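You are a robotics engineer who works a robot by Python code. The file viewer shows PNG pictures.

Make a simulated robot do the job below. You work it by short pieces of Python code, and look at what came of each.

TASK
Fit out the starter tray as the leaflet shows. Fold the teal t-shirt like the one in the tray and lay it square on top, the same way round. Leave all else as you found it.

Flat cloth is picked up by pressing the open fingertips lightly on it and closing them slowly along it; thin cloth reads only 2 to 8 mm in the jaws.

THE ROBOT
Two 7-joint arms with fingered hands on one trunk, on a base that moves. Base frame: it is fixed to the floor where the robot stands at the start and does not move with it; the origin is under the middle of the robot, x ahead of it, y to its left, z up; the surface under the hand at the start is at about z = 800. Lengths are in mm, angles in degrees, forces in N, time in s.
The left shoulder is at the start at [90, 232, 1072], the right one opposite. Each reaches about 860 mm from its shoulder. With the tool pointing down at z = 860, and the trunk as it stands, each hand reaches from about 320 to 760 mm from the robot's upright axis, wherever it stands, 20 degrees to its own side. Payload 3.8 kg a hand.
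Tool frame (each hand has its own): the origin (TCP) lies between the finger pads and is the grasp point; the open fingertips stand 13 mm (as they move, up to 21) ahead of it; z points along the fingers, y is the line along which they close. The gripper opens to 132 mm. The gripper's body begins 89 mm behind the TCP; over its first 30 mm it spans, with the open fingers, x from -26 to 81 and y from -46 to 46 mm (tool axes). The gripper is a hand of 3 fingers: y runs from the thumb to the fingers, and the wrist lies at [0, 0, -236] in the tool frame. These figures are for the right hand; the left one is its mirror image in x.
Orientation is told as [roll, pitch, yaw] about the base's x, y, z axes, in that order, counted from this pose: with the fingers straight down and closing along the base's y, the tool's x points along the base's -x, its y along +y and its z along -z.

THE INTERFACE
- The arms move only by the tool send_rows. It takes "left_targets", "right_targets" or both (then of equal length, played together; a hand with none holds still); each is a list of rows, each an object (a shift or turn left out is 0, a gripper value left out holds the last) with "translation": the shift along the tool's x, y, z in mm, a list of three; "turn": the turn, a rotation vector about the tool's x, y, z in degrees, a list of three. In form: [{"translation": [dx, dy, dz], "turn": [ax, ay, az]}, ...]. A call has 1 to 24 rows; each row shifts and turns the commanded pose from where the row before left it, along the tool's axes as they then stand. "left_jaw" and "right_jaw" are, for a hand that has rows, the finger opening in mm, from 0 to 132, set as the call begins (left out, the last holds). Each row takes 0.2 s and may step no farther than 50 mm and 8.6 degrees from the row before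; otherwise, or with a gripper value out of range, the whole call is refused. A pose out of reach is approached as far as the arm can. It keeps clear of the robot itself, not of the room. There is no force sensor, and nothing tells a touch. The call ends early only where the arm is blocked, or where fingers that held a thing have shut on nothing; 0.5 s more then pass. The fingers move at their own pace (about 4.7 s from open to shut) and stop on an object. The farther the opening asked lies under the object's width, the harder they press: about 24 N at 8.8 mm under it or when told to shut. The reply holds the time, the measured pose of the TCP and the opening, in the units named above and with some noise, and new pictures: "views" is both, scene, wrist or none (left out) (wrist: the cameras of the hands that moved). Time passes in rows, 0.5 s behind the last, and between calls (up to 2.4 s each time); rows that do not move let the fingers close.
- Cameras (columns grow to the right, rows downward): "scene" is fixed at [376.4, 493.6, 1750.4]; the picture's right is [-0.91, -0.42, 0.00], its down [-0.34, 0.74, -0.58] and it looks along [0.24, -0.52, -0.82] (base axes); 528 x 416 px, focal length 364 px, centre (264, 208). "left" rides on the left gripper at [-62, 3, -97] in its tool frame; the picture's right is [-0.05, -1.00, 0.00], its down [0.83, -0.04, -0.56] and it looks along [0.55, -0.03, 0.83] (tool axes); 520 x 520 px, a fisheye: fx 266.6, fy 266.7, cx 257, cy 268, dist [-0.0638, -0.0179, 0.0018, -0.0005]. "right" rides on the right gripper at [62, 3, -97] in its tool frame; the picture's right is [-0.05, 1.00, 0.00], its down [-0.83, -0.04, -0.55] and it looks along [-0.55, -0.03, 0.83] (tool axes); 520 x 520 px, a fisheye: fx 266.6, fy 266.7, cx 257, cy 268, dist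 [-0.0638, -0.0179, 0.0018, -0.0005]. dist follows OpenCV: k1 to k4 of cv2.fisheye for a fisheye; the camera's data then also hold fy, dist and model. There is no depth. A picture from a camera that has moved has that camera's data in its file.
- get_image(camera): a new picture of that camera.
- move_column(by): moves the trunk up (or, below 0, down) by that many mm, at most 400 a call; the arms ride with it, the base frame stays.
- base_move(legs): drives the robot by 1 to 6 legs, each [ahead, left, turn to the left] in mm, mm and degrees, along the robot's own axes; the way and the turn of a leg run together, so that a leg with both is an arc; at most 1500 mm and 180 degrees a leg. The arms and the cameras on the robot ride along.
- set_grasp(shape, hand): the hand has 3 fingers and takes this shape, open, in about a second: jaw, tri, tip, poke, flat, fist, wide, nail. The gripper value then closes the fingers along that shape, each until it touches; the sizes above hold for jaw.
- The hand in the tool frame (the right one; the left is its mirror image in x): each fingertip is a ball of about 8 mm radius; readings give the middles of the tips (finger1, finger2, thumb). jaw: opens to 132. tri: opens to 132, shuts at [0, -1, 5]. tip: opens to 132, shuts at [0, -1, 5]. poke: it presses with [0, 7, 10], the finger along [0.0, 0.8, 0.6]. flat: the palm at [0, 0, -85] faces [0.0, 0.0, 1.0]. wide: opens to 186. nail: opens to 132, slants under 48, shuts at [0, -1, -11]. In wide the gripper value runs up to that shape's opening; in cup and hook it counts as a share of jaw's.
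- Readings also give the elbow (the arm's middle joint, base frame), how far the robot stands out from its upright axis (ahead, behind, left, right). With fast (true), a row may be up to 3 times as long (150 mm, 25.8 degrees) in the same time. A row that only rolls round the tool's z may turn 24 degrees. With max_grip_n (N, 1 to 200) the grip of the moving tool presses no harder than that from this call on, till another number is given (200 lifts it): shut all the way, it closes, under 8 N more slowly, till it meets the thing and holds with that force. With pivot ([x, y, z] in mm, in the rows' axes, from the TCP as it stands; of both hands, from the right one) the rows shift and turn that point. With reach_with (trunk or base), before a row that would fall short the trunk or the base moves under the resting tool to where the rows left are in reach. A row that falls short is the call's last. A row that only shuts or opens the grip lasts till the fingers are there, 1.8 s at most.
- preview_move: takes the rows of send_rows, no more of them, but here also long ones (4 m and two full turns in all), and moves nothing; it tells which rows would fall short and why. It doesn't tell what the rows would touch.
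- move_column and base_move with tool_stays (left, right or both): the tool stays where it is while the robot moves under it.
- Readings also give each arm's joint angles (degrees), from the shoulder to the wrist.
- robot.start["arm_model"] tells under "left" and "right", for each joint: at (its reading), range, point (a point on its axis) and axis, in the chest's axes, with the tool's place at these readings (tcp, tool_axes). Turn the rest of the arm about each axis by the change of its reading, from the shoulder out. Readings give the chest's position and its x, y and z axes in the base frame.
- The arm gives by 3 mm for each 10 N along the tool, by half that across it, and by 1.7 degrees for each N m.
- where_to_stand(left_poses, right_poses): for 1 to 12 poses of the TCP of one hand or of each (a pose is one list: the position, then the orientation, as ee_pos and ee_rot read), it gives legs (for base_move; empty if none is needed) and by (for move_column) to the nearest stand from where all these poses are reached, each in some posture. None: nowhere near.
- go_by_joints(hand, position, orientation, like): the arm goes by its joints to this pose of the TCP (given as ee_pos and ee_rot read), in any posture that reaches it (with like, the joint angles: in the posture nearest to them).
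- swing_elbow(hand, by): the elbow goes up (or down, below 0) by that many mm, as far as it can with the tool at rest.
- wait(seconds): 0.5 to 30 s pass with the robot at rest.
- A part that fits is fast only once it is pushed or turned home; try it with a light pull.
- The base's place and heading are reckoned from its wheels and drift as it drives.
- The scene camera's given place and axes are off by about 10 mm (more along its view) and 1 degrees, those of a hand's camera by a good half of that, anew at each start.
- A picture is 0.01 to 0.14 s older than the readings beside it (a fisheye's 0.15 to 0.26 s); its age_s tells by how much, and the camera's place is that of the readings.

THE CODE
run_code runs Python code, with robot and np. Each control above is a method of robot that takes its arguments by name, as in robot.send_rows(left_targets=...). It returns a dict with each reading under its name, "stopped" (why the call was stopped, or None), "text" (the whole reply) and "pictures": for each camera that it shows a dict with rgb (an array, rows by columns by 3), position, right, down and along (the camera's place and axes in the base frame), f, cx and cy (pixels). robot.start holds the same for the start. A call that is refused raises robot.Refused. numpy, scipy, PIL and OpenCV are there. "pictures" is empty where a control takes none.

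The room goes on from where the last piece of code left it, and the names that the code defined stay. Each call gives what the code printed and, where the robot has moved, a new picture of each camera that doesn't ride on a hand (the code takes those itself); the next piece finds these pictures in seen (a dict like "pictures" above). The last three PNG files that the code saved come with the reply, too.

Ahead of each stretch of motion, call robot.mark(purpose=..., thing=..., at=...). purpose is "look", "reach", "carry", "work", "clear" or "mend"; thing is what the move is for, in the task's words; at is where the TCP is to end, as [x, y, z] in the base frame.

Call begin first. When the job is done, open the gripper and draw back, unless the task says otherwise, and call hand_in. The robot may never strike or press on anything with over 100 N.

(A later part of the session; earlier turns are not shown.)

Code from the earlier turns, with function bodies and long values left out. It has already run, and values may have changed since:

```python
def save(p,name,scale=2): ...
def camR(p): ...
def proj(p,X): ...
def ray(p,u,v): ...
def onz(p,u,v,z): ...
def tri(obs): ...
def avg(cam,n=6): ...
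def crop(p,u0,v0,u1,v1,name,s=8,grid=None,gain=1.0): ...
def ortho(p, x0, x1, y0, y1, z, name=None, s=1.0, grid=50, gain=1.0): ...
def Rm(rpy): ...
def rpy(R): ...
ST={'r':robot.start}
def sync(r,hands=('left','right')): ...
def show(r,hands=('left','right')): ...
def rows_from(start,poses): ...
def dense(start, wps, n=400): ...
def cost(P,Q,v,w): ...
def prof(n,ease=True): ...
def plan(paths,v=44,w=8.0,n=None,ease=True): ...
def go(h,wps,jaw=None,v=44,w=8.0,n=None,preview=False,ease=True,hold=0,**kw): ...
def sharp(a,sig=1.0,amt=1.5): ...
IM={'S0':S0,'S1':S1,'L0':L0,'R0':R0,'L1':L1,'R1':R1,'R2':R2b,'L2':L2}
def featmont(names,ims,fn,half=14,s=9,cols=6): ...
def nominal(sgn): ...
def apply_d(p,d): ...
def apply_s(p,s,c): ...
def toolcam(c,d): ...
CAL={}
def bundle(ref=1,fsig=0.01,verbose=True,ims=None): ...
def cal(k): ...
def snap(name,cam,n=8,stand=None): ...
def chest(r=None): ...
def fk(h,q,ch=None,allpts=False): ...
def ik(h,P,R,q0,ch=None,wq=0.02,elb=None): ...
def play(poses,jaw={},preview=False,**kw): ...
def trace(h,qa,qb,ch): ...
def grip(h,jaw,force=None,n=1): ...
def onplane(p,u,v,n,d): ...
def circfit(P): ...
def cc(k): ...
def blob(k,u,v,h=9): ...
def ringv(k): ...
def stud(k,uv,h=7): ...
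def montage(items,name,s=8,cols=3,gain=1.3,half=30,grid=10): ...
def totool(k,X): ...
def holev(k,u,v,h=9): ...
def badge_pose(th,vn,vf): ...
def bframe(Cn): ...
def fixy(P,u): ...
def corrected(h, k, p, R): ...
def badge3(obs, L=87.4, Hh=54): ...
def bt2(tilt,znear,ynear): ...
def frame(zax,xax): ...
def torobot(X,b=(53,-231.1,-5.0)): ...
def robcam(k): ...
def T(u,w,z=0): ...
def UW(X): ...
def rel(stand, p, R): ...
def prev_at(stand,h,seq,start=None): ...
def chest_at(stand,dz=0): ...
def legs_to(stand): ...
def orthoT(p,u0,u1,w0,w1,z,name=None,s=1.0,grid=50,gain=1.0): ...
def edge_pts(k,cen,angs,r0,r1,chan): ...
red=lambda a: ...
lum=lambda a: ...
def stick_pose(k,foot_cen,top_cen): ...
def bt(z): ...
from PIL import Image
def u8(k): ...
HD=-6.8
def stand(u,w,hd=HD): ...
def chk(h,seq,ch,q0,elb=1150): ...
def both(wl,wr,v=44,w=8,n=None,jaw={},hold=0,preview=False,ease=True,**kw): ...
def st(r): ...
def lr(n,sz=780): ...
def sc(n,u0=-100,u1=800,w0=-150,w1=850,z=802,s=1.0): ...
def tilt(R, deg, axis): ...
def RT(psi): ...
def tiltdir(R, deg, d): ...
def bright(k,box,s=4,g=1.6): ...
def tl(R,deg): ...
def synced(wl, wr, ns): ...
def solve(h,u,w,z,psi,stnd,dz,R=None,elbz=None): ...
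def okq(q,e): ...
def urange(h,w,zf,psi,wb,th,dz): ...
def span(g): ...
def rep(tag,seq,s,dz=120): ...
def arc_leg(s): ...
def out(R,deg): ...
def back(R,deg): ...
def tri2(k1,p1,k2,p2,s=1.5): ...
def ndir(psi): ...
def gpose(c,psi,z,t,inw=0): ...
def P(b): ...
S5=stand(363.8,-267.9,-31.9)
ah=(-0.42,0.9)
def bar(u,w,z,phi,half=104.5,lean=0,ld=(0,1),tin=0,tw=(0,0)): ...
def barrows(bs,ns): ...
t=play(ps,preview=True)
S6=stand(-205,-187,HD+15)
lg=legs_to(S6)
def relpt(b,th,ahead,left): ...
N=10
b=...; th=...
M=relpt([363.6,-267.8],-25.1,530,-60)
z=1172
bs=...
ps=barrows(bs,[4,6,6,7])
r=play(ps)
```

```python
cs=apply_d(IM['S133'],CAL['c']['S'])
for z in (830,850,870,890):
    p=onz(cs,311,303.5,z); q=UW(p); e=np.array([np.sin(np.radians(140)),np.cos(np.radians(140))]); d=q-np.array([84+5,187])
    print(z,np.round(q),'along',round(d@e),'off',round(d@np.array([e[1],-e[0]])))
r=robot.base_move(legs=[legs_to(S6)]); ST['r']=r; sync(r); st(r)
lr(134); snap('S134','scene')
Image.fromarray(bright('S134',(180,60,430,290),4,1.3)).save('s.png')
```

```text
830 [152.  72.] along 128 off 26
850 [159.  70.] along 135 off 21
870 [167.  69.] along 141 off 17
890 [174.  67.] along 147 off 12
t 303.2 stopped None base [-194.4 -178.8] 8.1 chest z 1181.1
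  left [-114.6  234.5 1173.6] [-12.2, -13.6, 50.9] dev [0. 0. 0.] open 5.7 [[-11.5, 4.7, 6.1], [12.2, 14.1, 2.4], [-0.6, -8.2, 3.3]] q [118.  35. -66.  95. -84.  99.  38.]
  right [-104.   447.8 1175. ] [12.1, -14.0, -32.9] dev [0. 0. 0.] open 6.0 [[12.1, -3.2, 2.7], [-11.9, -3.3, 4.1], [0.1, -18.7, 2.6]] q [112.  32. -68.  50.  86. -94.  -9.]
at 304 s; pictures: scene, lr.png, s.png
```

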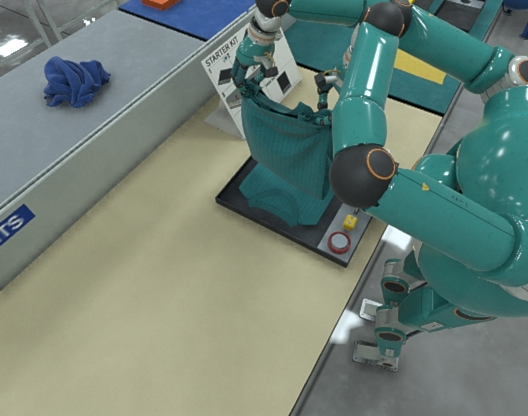

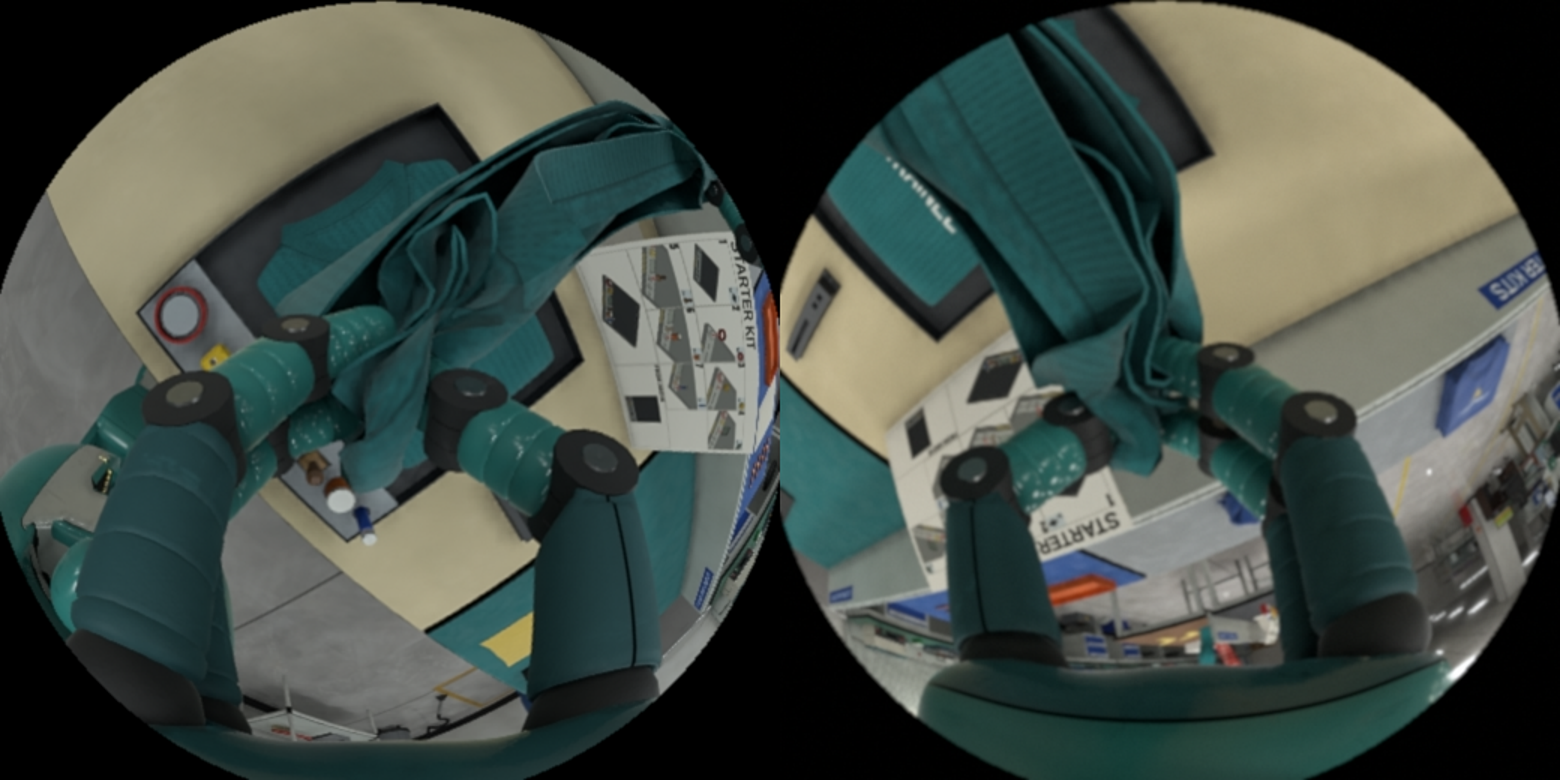

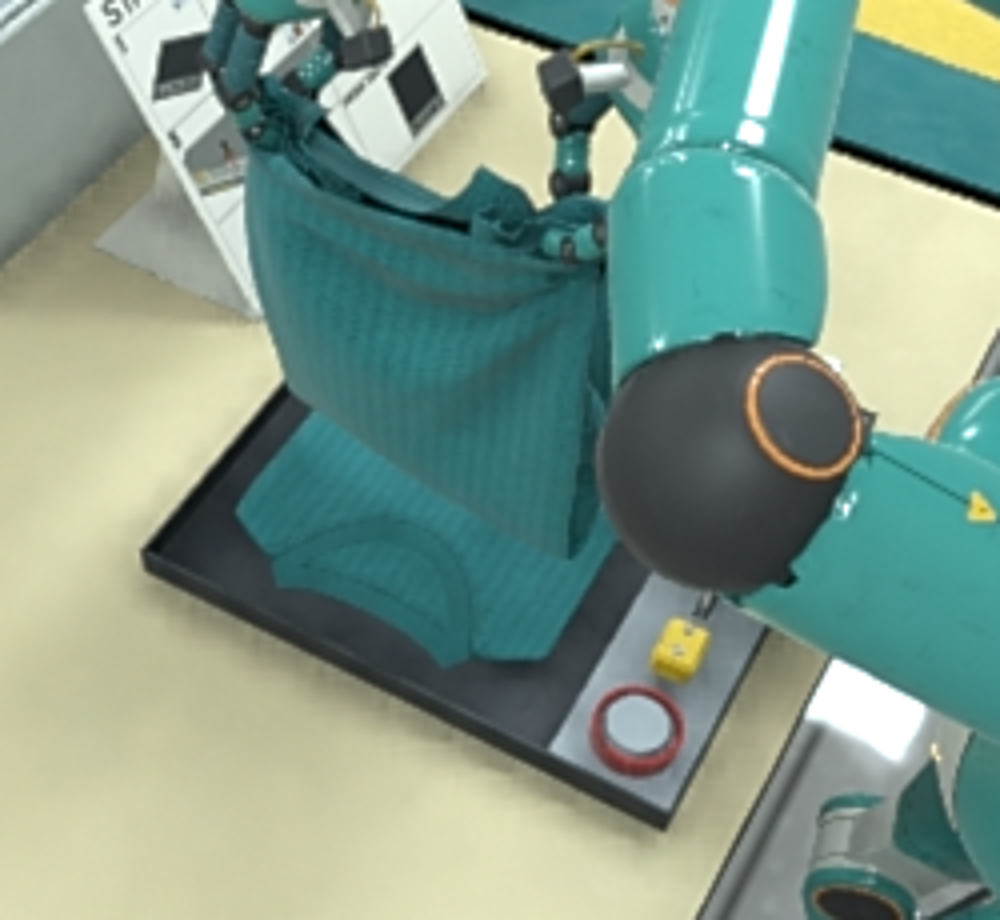

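```python
cs=apply_d(IM['S134'],CAL['c']['S'])
for nm,px in (('near',(322.5,199.5)),('far',(252.5,158)),('mid',(287,181))):
    for z in (850,870,890):
        p=onz(cs,*px,z); print(nm,z,np.round(UW(p)))
for h in ('left','right'):
    print(h,proj(cs,np.array([ST['r'][h+'_ee_pos']])))
orthoT(cc('L134'),-480,60,0,560,813,'oL.png',s=1.8,gain=1.5)
orthoT(cc('R134'),-480,60,0,560,813,'oR.png',s=1.8,gain=1.5)
orthoT(apply_d(IM['S127'],CAL['c']['S']),-480,60,0,560,813,'oS.png',s=1.8,gain=1.5)
```

```text
near 850 [-144.  193.]
near 870 [-130.  189.]
near 890 [-116.  184.]
far 850 [-173.  464.]
far 870 [-158.  454.]
far 890 [-143.  443.]
mid 850 [-149.  320.]
mid 870 [-135.  312.]
mid 890 [-120.  305.]
left [[318.32756009 117.28552741]]
right [[238.50381908  87.84310574]]
at 304 s; pictures: oL.png, oR.png, oS.png
```

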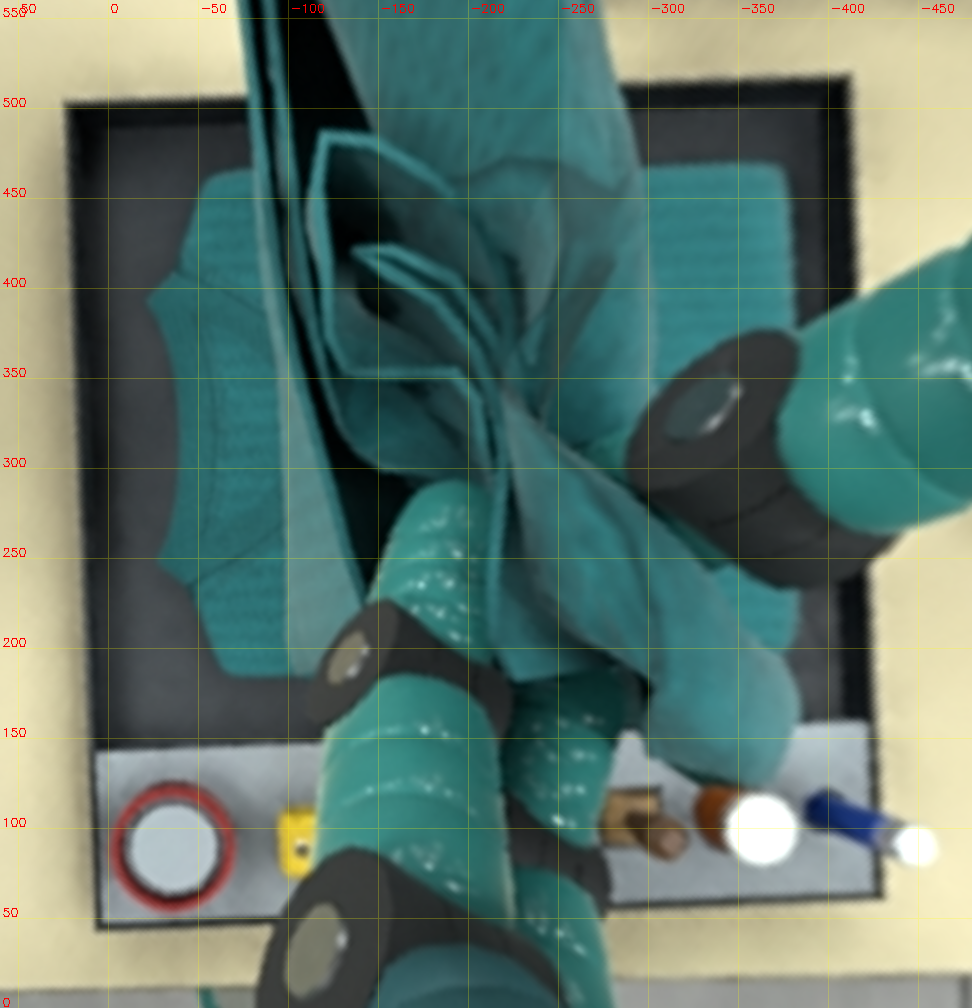

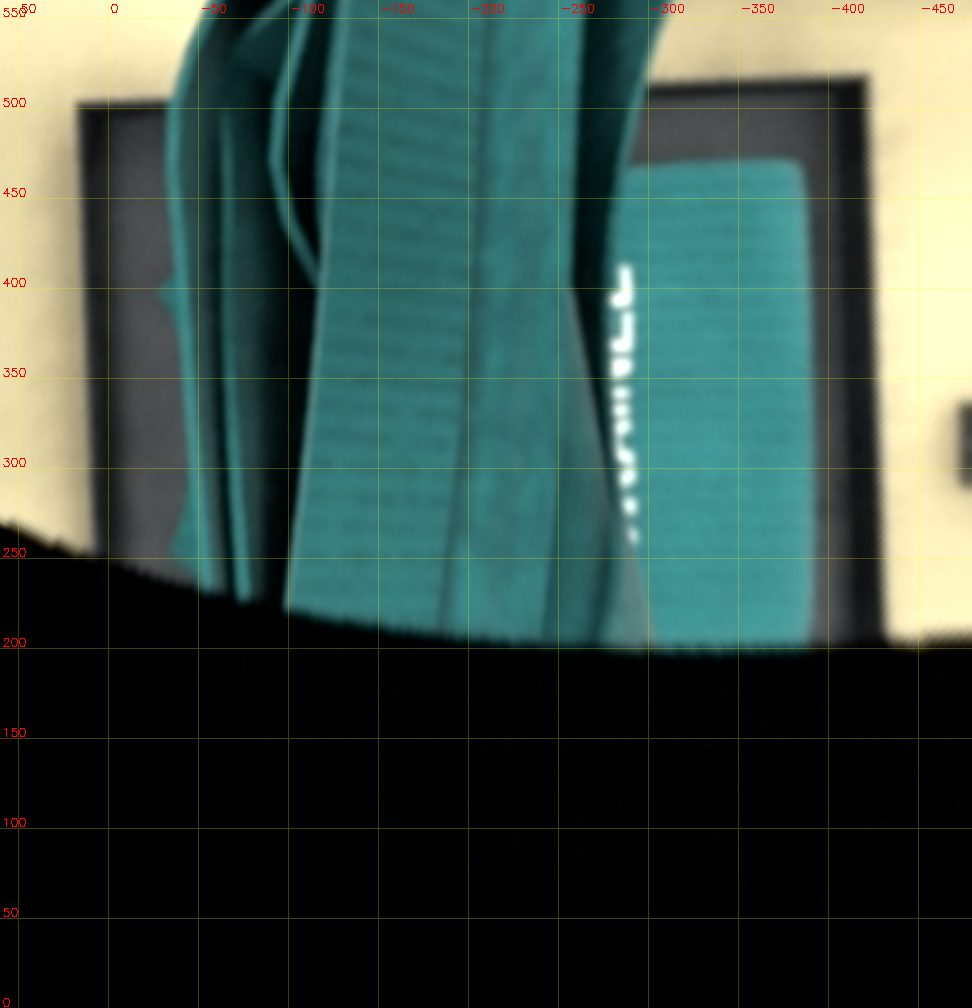

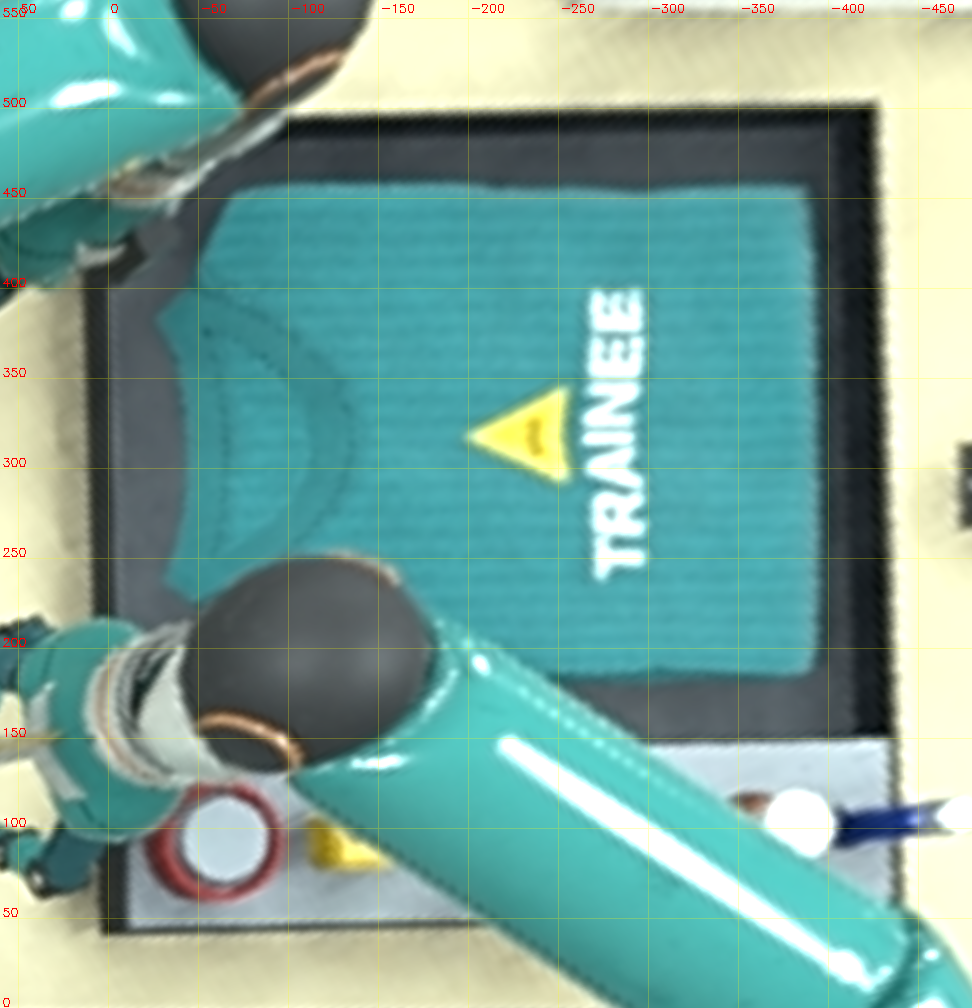

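```python
x0=-372; PH=181.8
def lay(x,h,lean=0,ld=(0,1)):
    return bar(x0+x,333-0.031*x,815+h+5,PH,lean=lean,ld=ld)
lft=(-0.45,0.9)
bs=[bar(-160,338,1172,181,lean=17,ld=(0.1,1)),bar(-300,335,1166,PH,lean=16,ld=(-0.2,1)),bar(-362,333,1150,PH,lean=15,ld=lft),lay(0,312,14,lft)]
ps=barrows(bs,[3,5,3,3])
for h in ps: ps[h]=list(ps[h])+[ps[h][-1]]
t=play(ps,preview=True)
S6=stand(-194.4,-178.8,8.1)
rep('lay',bs[-1:]+[lay(110,202,6,lft),lay(240,76,3,(0.5,0.85)),lay(285,16,5,(0.5,0.85))],S6,122)
if 'every row is in reach' in t['text']:
    r=play(ps); st(r)
lr(135); snap('S135','scene')
Image.fromarray(bright('S135',(200,20,430,280),4,1.3)).save('s.png')
```

```text
15 rows: every row is in reach
lay stand [-194. -179.] 15
 l (-374, 227, 1132, 57) [130, -4, -52, 65, -98, 101, 49] e0 r (-358, 441, 1132, -23) [109, 74, -61, 90, 88, -106, -12] e0
 l (-264, 224, 1022, 57) [125, 16, -76, 88, -82, 85, 52] e0 r (-248, 438, 1022, -23) [114, 61, -84, 84, 98, -88, -4] e0
 l (-134, 220, 896, 57) [123, 30, -100, 104, -83, 65, 49] e0 r (-118, 434, 896, -23) [122, 35, -117, 65, 122, -60, -8] e0
 l (-89, 218, 836, 57) [123, 30, -113, 106, -89, 53, 52] e0 r (-73, 432, 836, -23) [123, 18, -139, 55, 147, -48, -17] e0
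t 307.0 stopped None base [-194.5 -178.8] 8.1 chest z 1180.8
  left [-374.4  227.7 1132.1] [-14.1, -1.3, 51.1] dev [0.4 0.  0.1] open 4.8 [[-11.5, 4.7, 6.1], [11.7, 13.5, 1.8], [-0.6, -8.2, 3.3]] q [126.  -3. -65.  57. -83.  89.  41.]
  right [-358.7  441.8 1132.7] [-0.7, -14.2, -30.1] dev [-0.1 -0.   0.7] open 6.0 [[12.1, -3.2, 2.7], [-11.9, -3.3, 4.1], [0.1, -18.7, 2.6]] q [ 101.   66.  -69.   79.   88. -100.  -17.]
at 308 s; pictures: scene, lr.png, s.png
```

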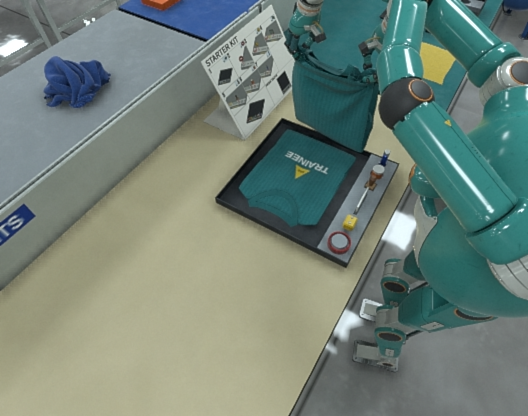

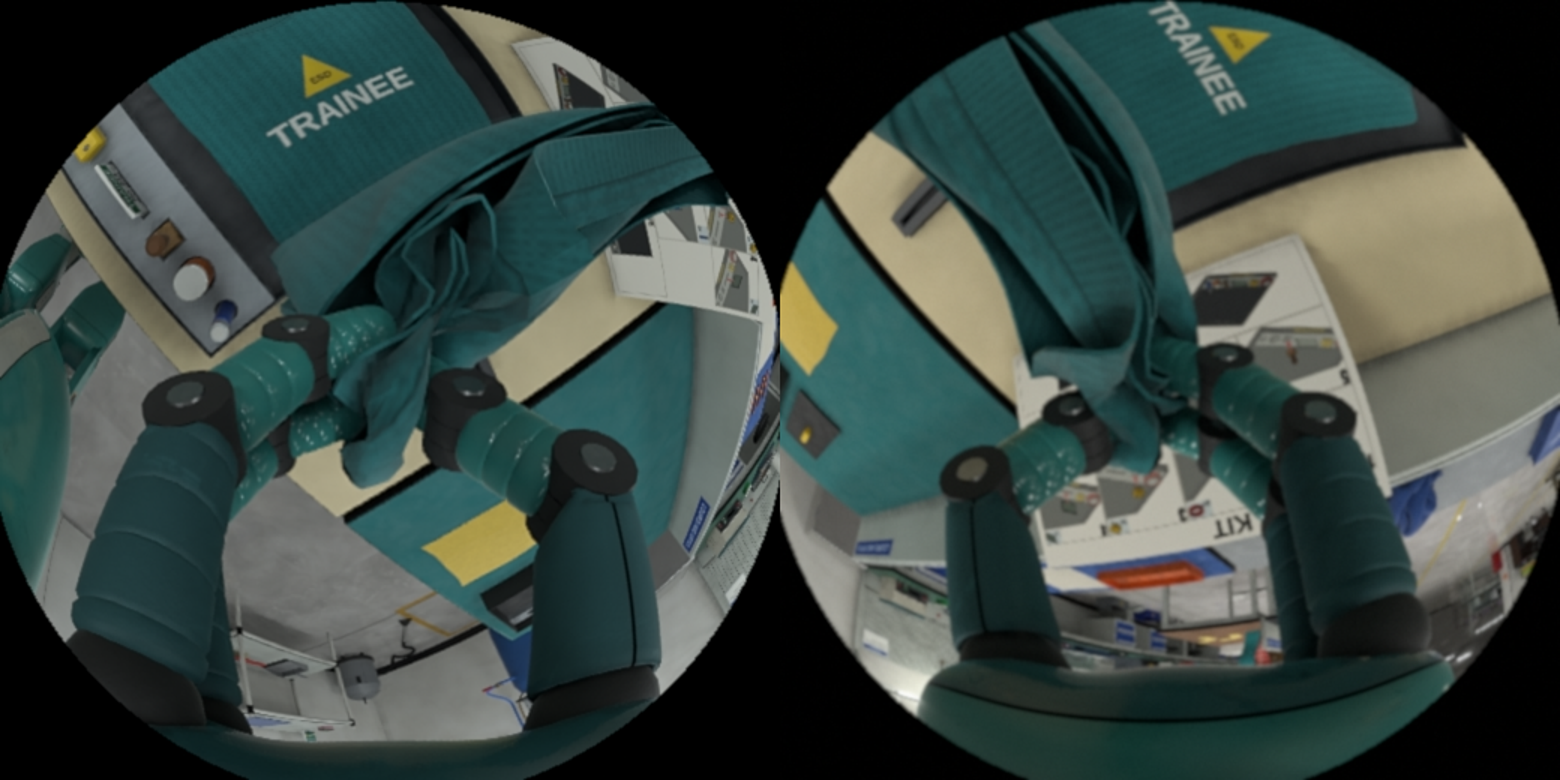

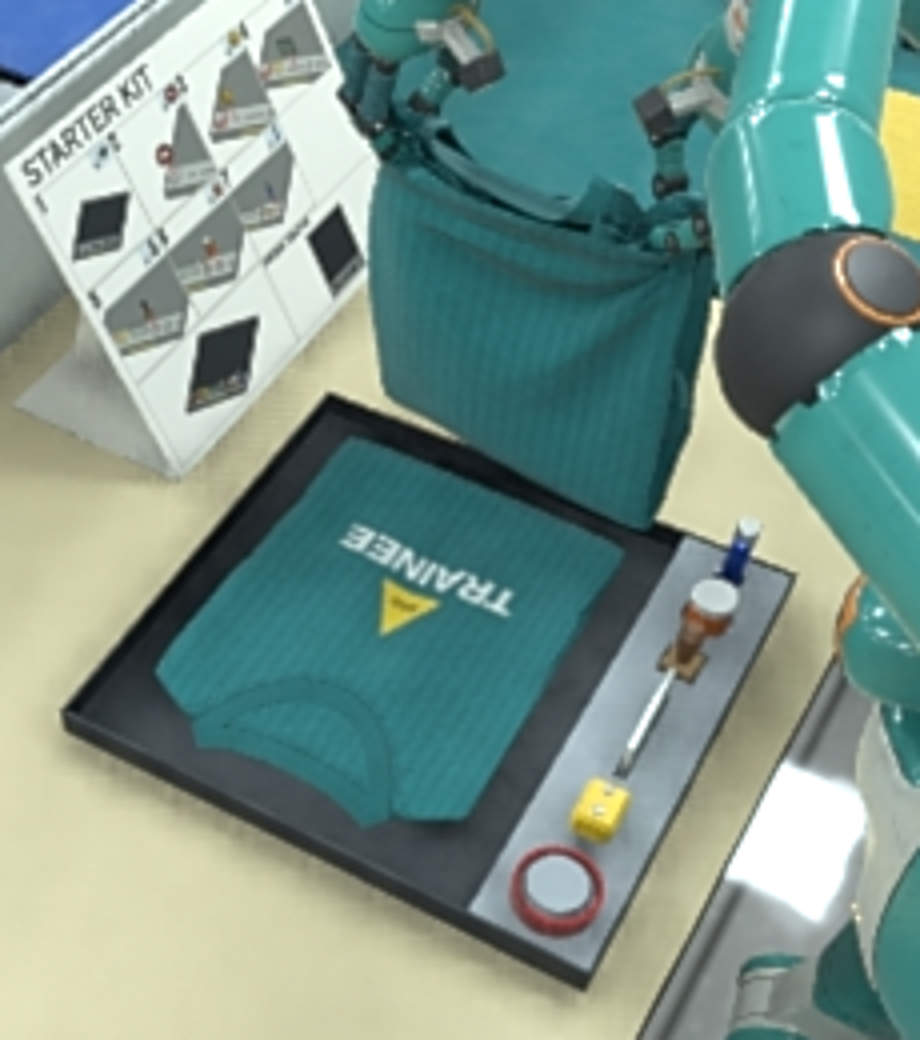

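```python
cs=apply_d(IM['S135'],CAL['c']['S'])
for nm,px in (('near',(362.5,151.7)),('far',(296.5,118.5)),('mid',(329,136.5))):
    print(nm,[ (z,np.round(UW(onz(cs,*px,z))).tolist()) for z in (830,845,860,875,890)])
print('model near',UW(onz(cs,355.7,157,813)),'far',UW(onz(cs,287,129.3,813)))
c=cc('L135')
print([ (z,np.round(UW(onz(c,274/1.5,250/1.5,z))).tolist()) for z in (830,860,890,920)])
orthoT(cc('L135'),-520,-120,0,560,813,'oL.png',s=1.8,gain=1.5)
```

```text
near [(830, [-409.0, 174.0]), (845, [-394.0, 171.0]), (860, [-380.0, 168.0]), (875, [-365.0, 165.0]), (890, [-350.0, 162.0])]
far [(830, [-435.0, 445.0]), (845, [-419.0, 437.0]), (860, [-404.0, 430.0]), (875, [-389.0, 423.0]), (890, [-373.0, 415.0])]
mid [(830, [-414.0, 303.0]), (845, [-399.0, 298.0]), (860, [-384.0, 293.0]), (875, [-369.0, 288.0]), (890, [-355.0, 283.0])]
model near [-390.97660939  187.24439008] far [-383.56604412  454.34188549]
[(830, [-371.0, 193.0]), (860, [-367.0, 196.0]), (890, [-363.0, 200.0]), (920, [-359.0, 203.0])]
at 308 s; pictures: oL.png
```

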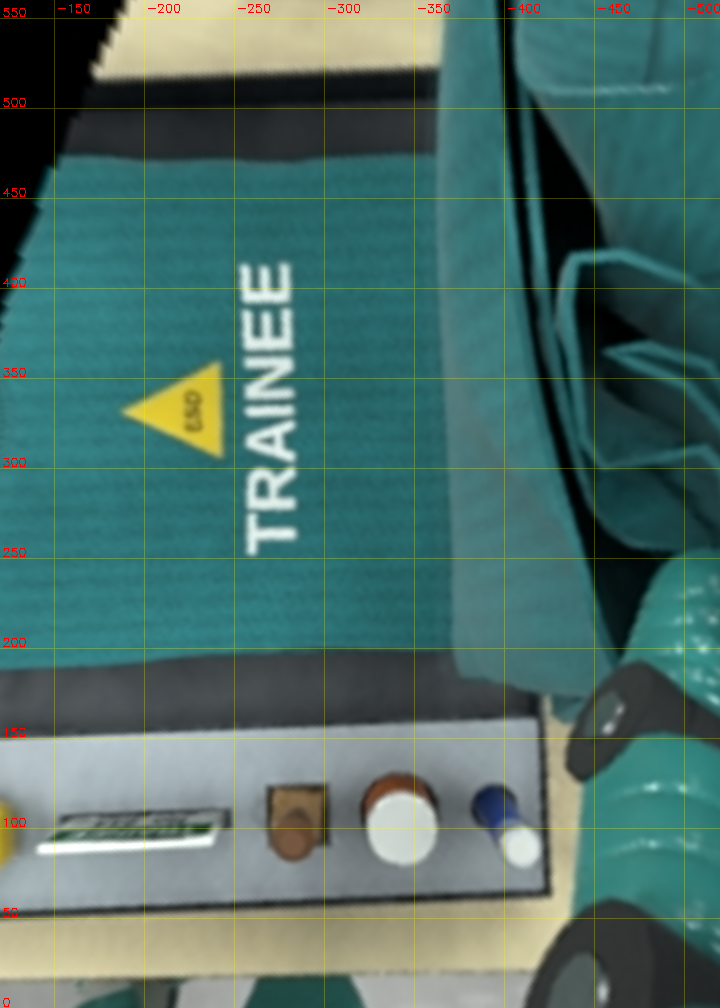

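```python
x0=-362
def lay(x,h,lean=0,ld=(0,1),w=None,ph=181):
    return bar(x0+x,(351-26*max(0,x)/268) if w is None else w,815+h+5,ph,lean=lean,ld=ld)
bs=[lay(-4,292,13,lft,w=349),lay(0,274,12,lft),lay(10,260,11,lft),lay(45,238,9,lft),lay(110,182,6,lft),lay(150,142,4,(0,1))]
ps=barrows(bs,[3,2,2,3,4,3])
for h in ps: ps[h]=list(ps[h])+[ps[h][-1]]
t=play(ps,preview=True)
if 'every row is in reach' in t['text']:
    r=play(ps); st(r)
lr(136); snap('S136','scene')
Image.fromarray(bright('S136',(200,40,430,280),4,1.3)).save('s.png')
orthoT(cc('L136'),-480,60,0,560,825,'oL.png',s=1.8,gain=1.5)
```

```text
18 rows: every row is in reach
t 312.3 stopped None base [-194.6 -178.8] 8.1 chest z 1181.2
  left [-213.9  231.1  962. ] [-3.4, -2.2, 50.3] dev [-0.7 -0.1  0. ] open 4.8 [[-11.9, 5.0, 6.8], [11.7, 13.5, 1.8], [-0.6, -8.2, 3.3]] q [104.  16. -78.  84. -89.  84.  41.]
  right [-200.8  445.4  962. ] [1.8, -4.0, -30.8] dev [-0.6 -0.   0. ] open 6.0 [[12.1, -3.2, 2.7], [-12.6, -3.4, 4.2], [0.1, -18.7, 2.6]] q [ 91.  40. -71.  61.  86. -88. -12.]
at 313 s; pictures: scene, lr.png, s.png, oL.png
```

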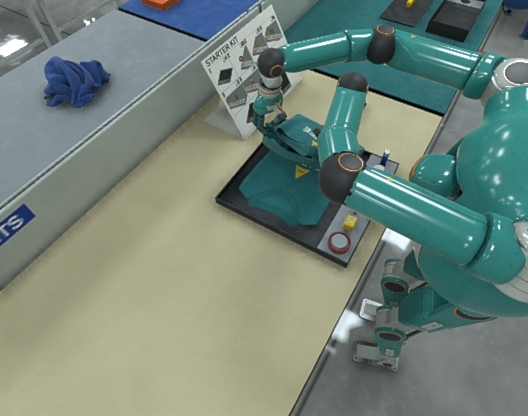

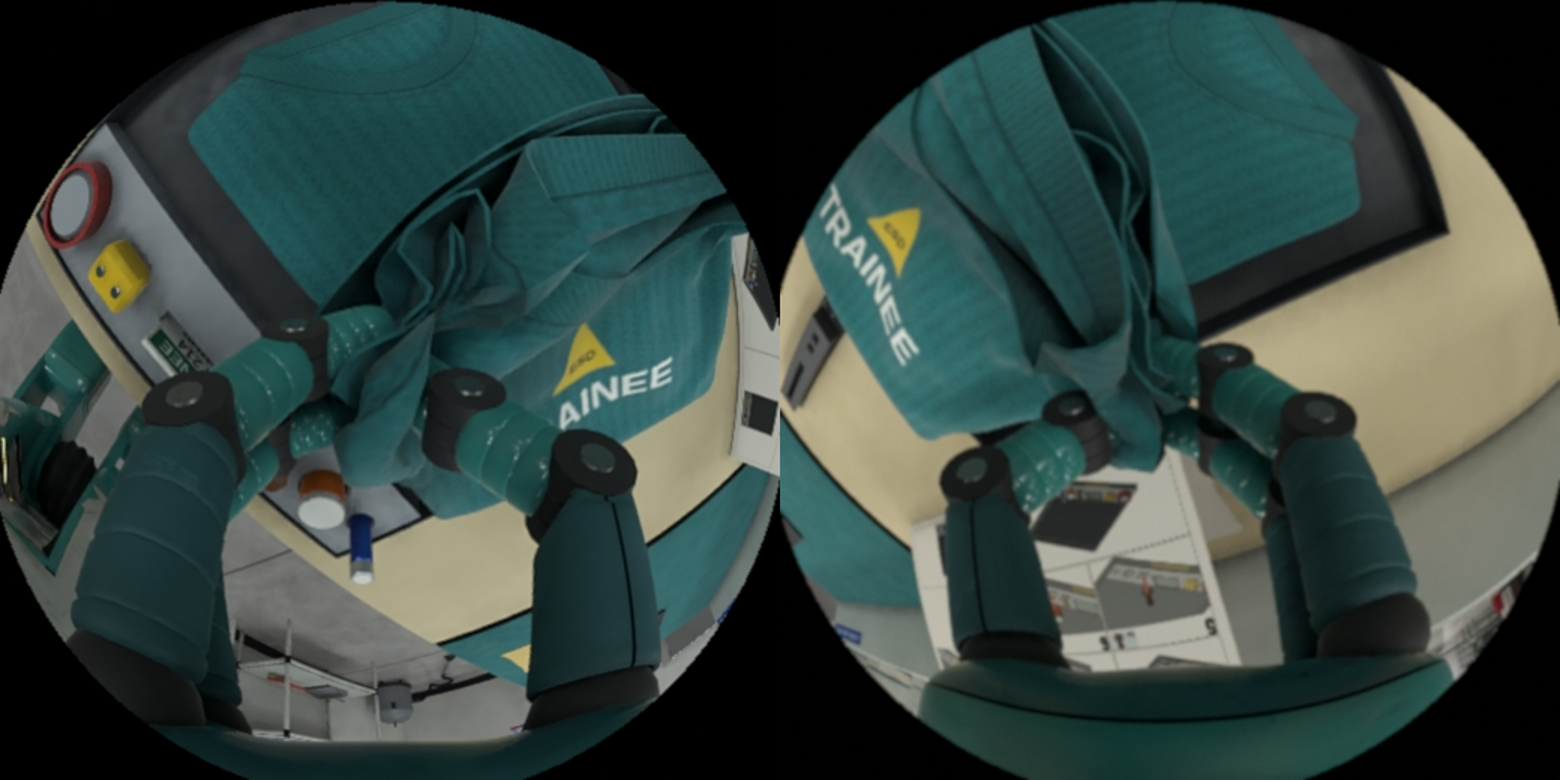

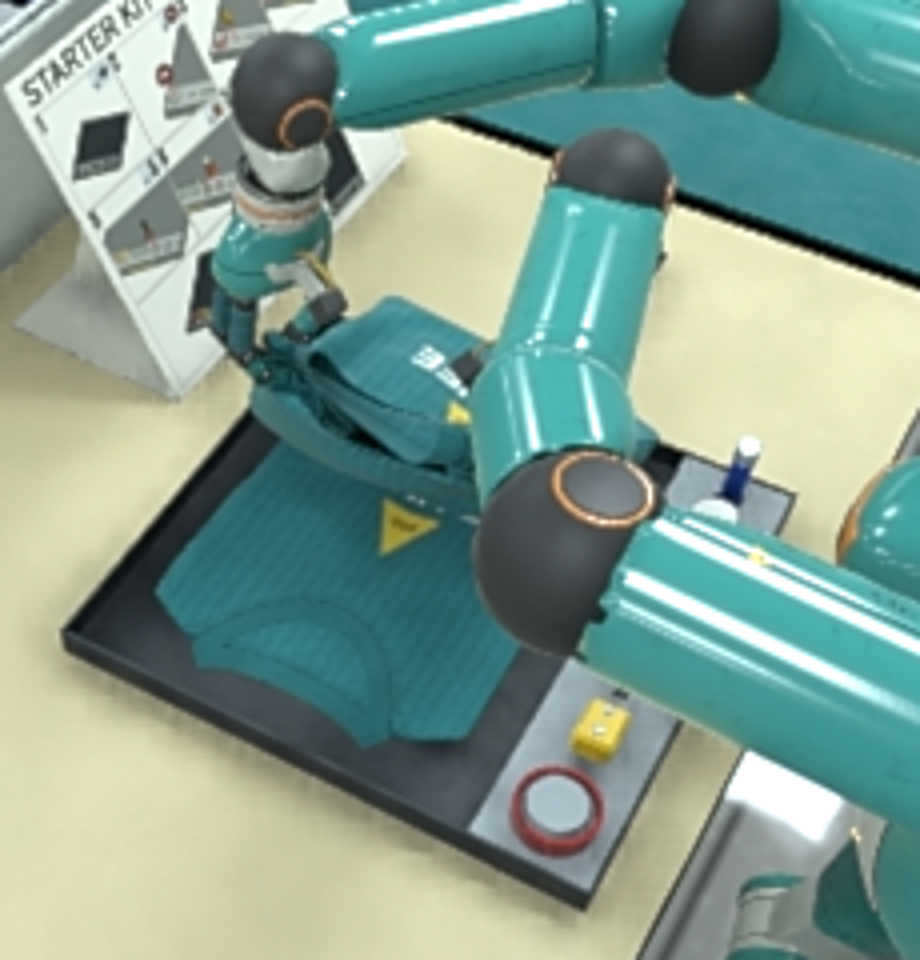

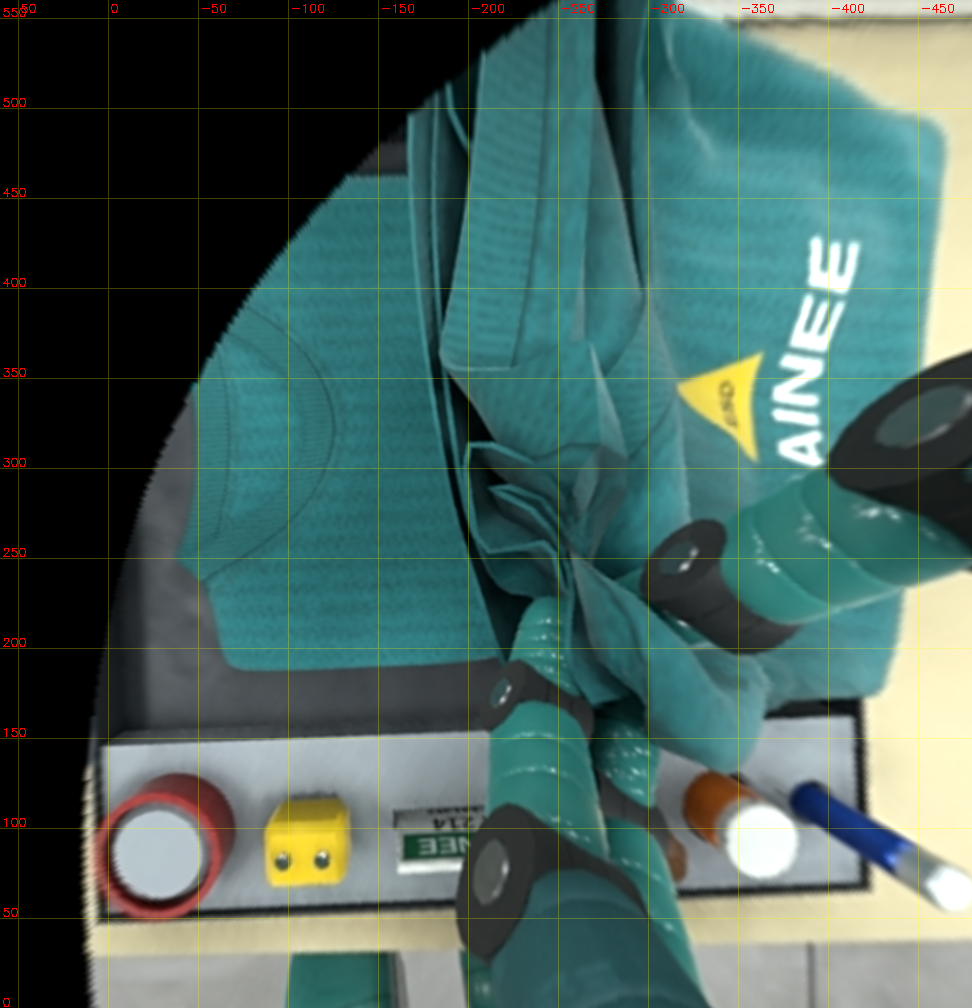

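```python
print('apex',tri2('L136',(585,323),'R136',(920-780,208)))
print('base far',tri2('L136',(615,366),'R136',(899-780,277)))
print('base near',tri2('L136',(553,394),'R136',(867-780,222)))
print('E bottom far',tri2('L136',(671,384),'R136',(906-780,367)))
print('far corner',tri2('L136',(712,390),'R136',(925-780,437)))
cs=apply_d(IM['S136'],CAL['c']['S'])
print([ (z,np.round(UW(onz(cs,297,114,z))).tolist()) for z in (830,845,860,875)])
print([ (z,np.round(UW(onz(cs,364,151,z))).tolist()) for z in (830,845,860,875)])
orthoT(cc('R136'),-480,60,0,560,845,'oR.png',s=1.8,gain=1.5)
orthoT(cc('L136'),-480,60,0,560,845,'oL.png',s=1.8,gain=1.5)
```

```text
apex (array([-289.1,  328.8,  870.7]), 2.8)
base far (array([-342.6,  350. ,  854.1]), 2.1)
base near (array([-340.2,  298.7,  852.5]), 5.9)
E bottom far (array([-390.6,  403.5,  853.6]), 0.5)
far corner (array([-427.8,  458.8,  856.8]), 1.1)
[(830, [-457.0, 455.0]), (845, [-441.0, 448.0]), (860, [-425.0, 440.0]), (875, [-410.0, 432.0])]
[(830, [-415.0, 171.0]), (845, [-400.0, 168.0]), (860, [-385.0, 165.0]), (875, [-370.0, 162.0])]
at 313 s; pictures: oR.png, oL.png
```

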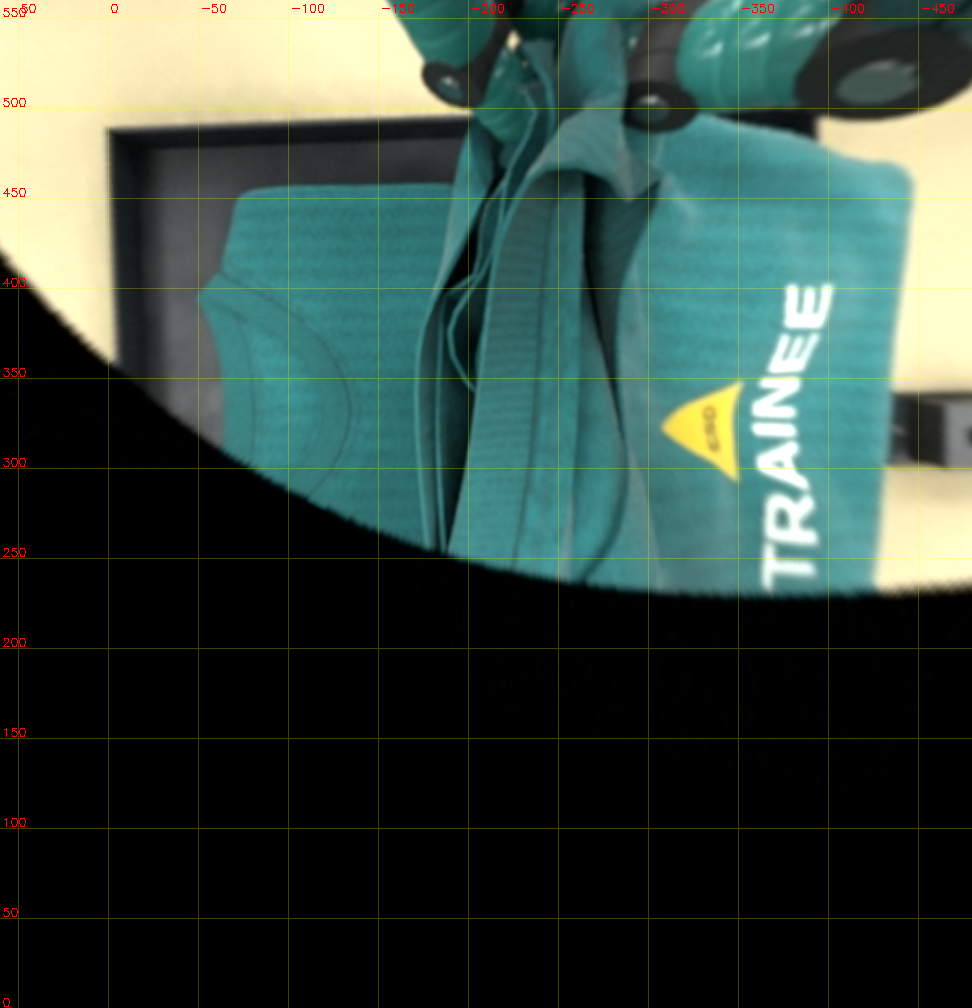

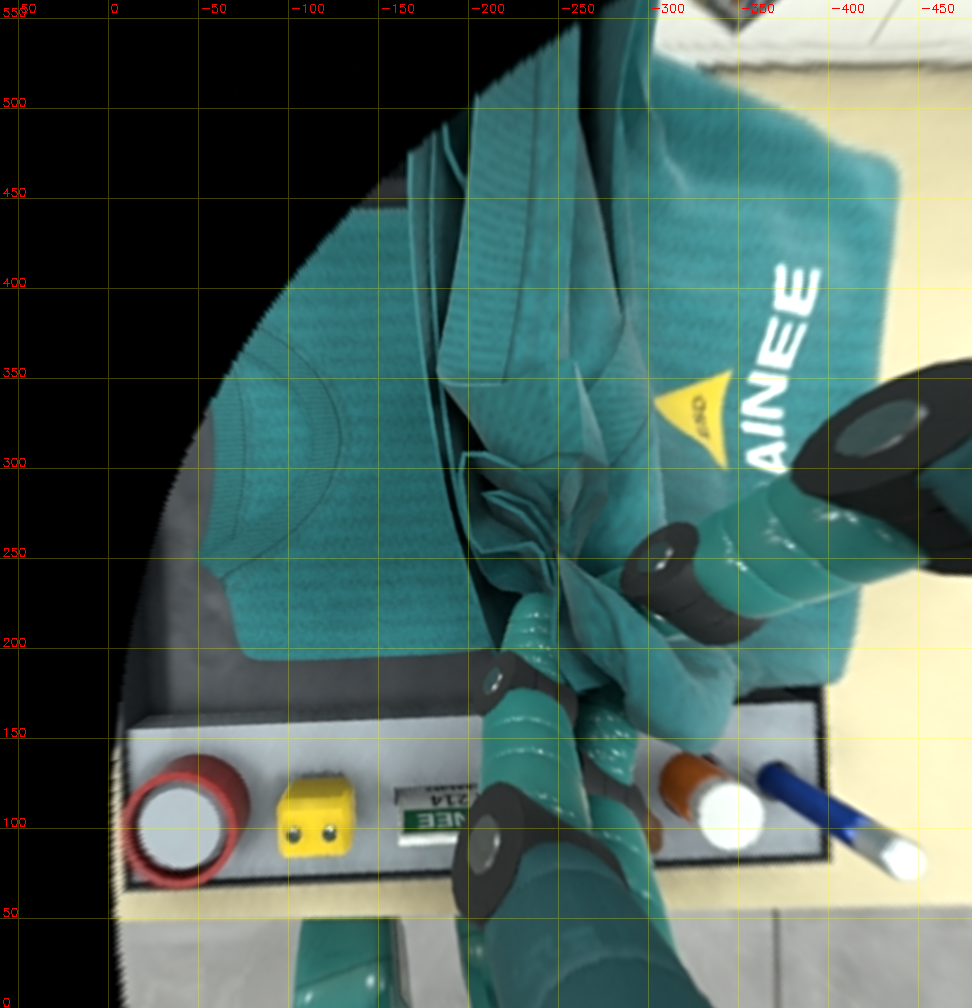

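```python
bs=[bar(-185,350,966,180.5,lean=4),bar(-150,356,962,180,lean=4,ld=(0.3,1))]
ps=barrows(bs,[3,3])
for h in ps: ps[h]=list(ps[h])+[ps[h][-1]]
t=play(ps,preview=True)
if 'every row is in reach' in t['text']:
    r=play(ps); st(r)
lr(137); snap('S137','scene')
Image.fromarray(bright('S137',(200,40,430,280),4,1.3)).save('s.png')
a=orthoT(cc('L137'),-480,60,0,560,848,'oL.png',s=1.5,gain=1.5)
b=orthoT(cc('R137'),-480,60,0,560,848,'oR.png',s=1.5,gain=1.5)
Image.fromarray(np.hstack([np.array(Image.open('oL.png')),np.array(Image.open('oR.png'))])).save('oLR.png')
import os; os.remove('oL.png'); os.remove('oR.png')
```

```text
7 rows: every row is in reach
t 314.4 stopped None base [-194.5 -178.8] 8.1 chest z 1181.2
  left [-149.7  250.8  961.7] [-2.4, -3.1, 49.2] dev [-0.2  0.1 -0.3] open 4.8 [[-11.9, 5.0, 6.8], [11.7, 13.5, 1.8], [-0.6, -8.2, 3.3]] q [102.  23. -79.  86. -89.  84.  34.]
  right [-140.   465.3  961.7] [2.5, -3.1, -32.0] dev [ 0.   0.2 -0.3] open 6.0 [[12.1, -3.2, 2.7], [-12.6, -3.4, 4.2], [0.1, -18.7, 2.6]] q [ 95.  25. -71.  36.  86. -87. -20.]
at 315 s; pictures: scene, lr.png, s.png, oLR.png
```

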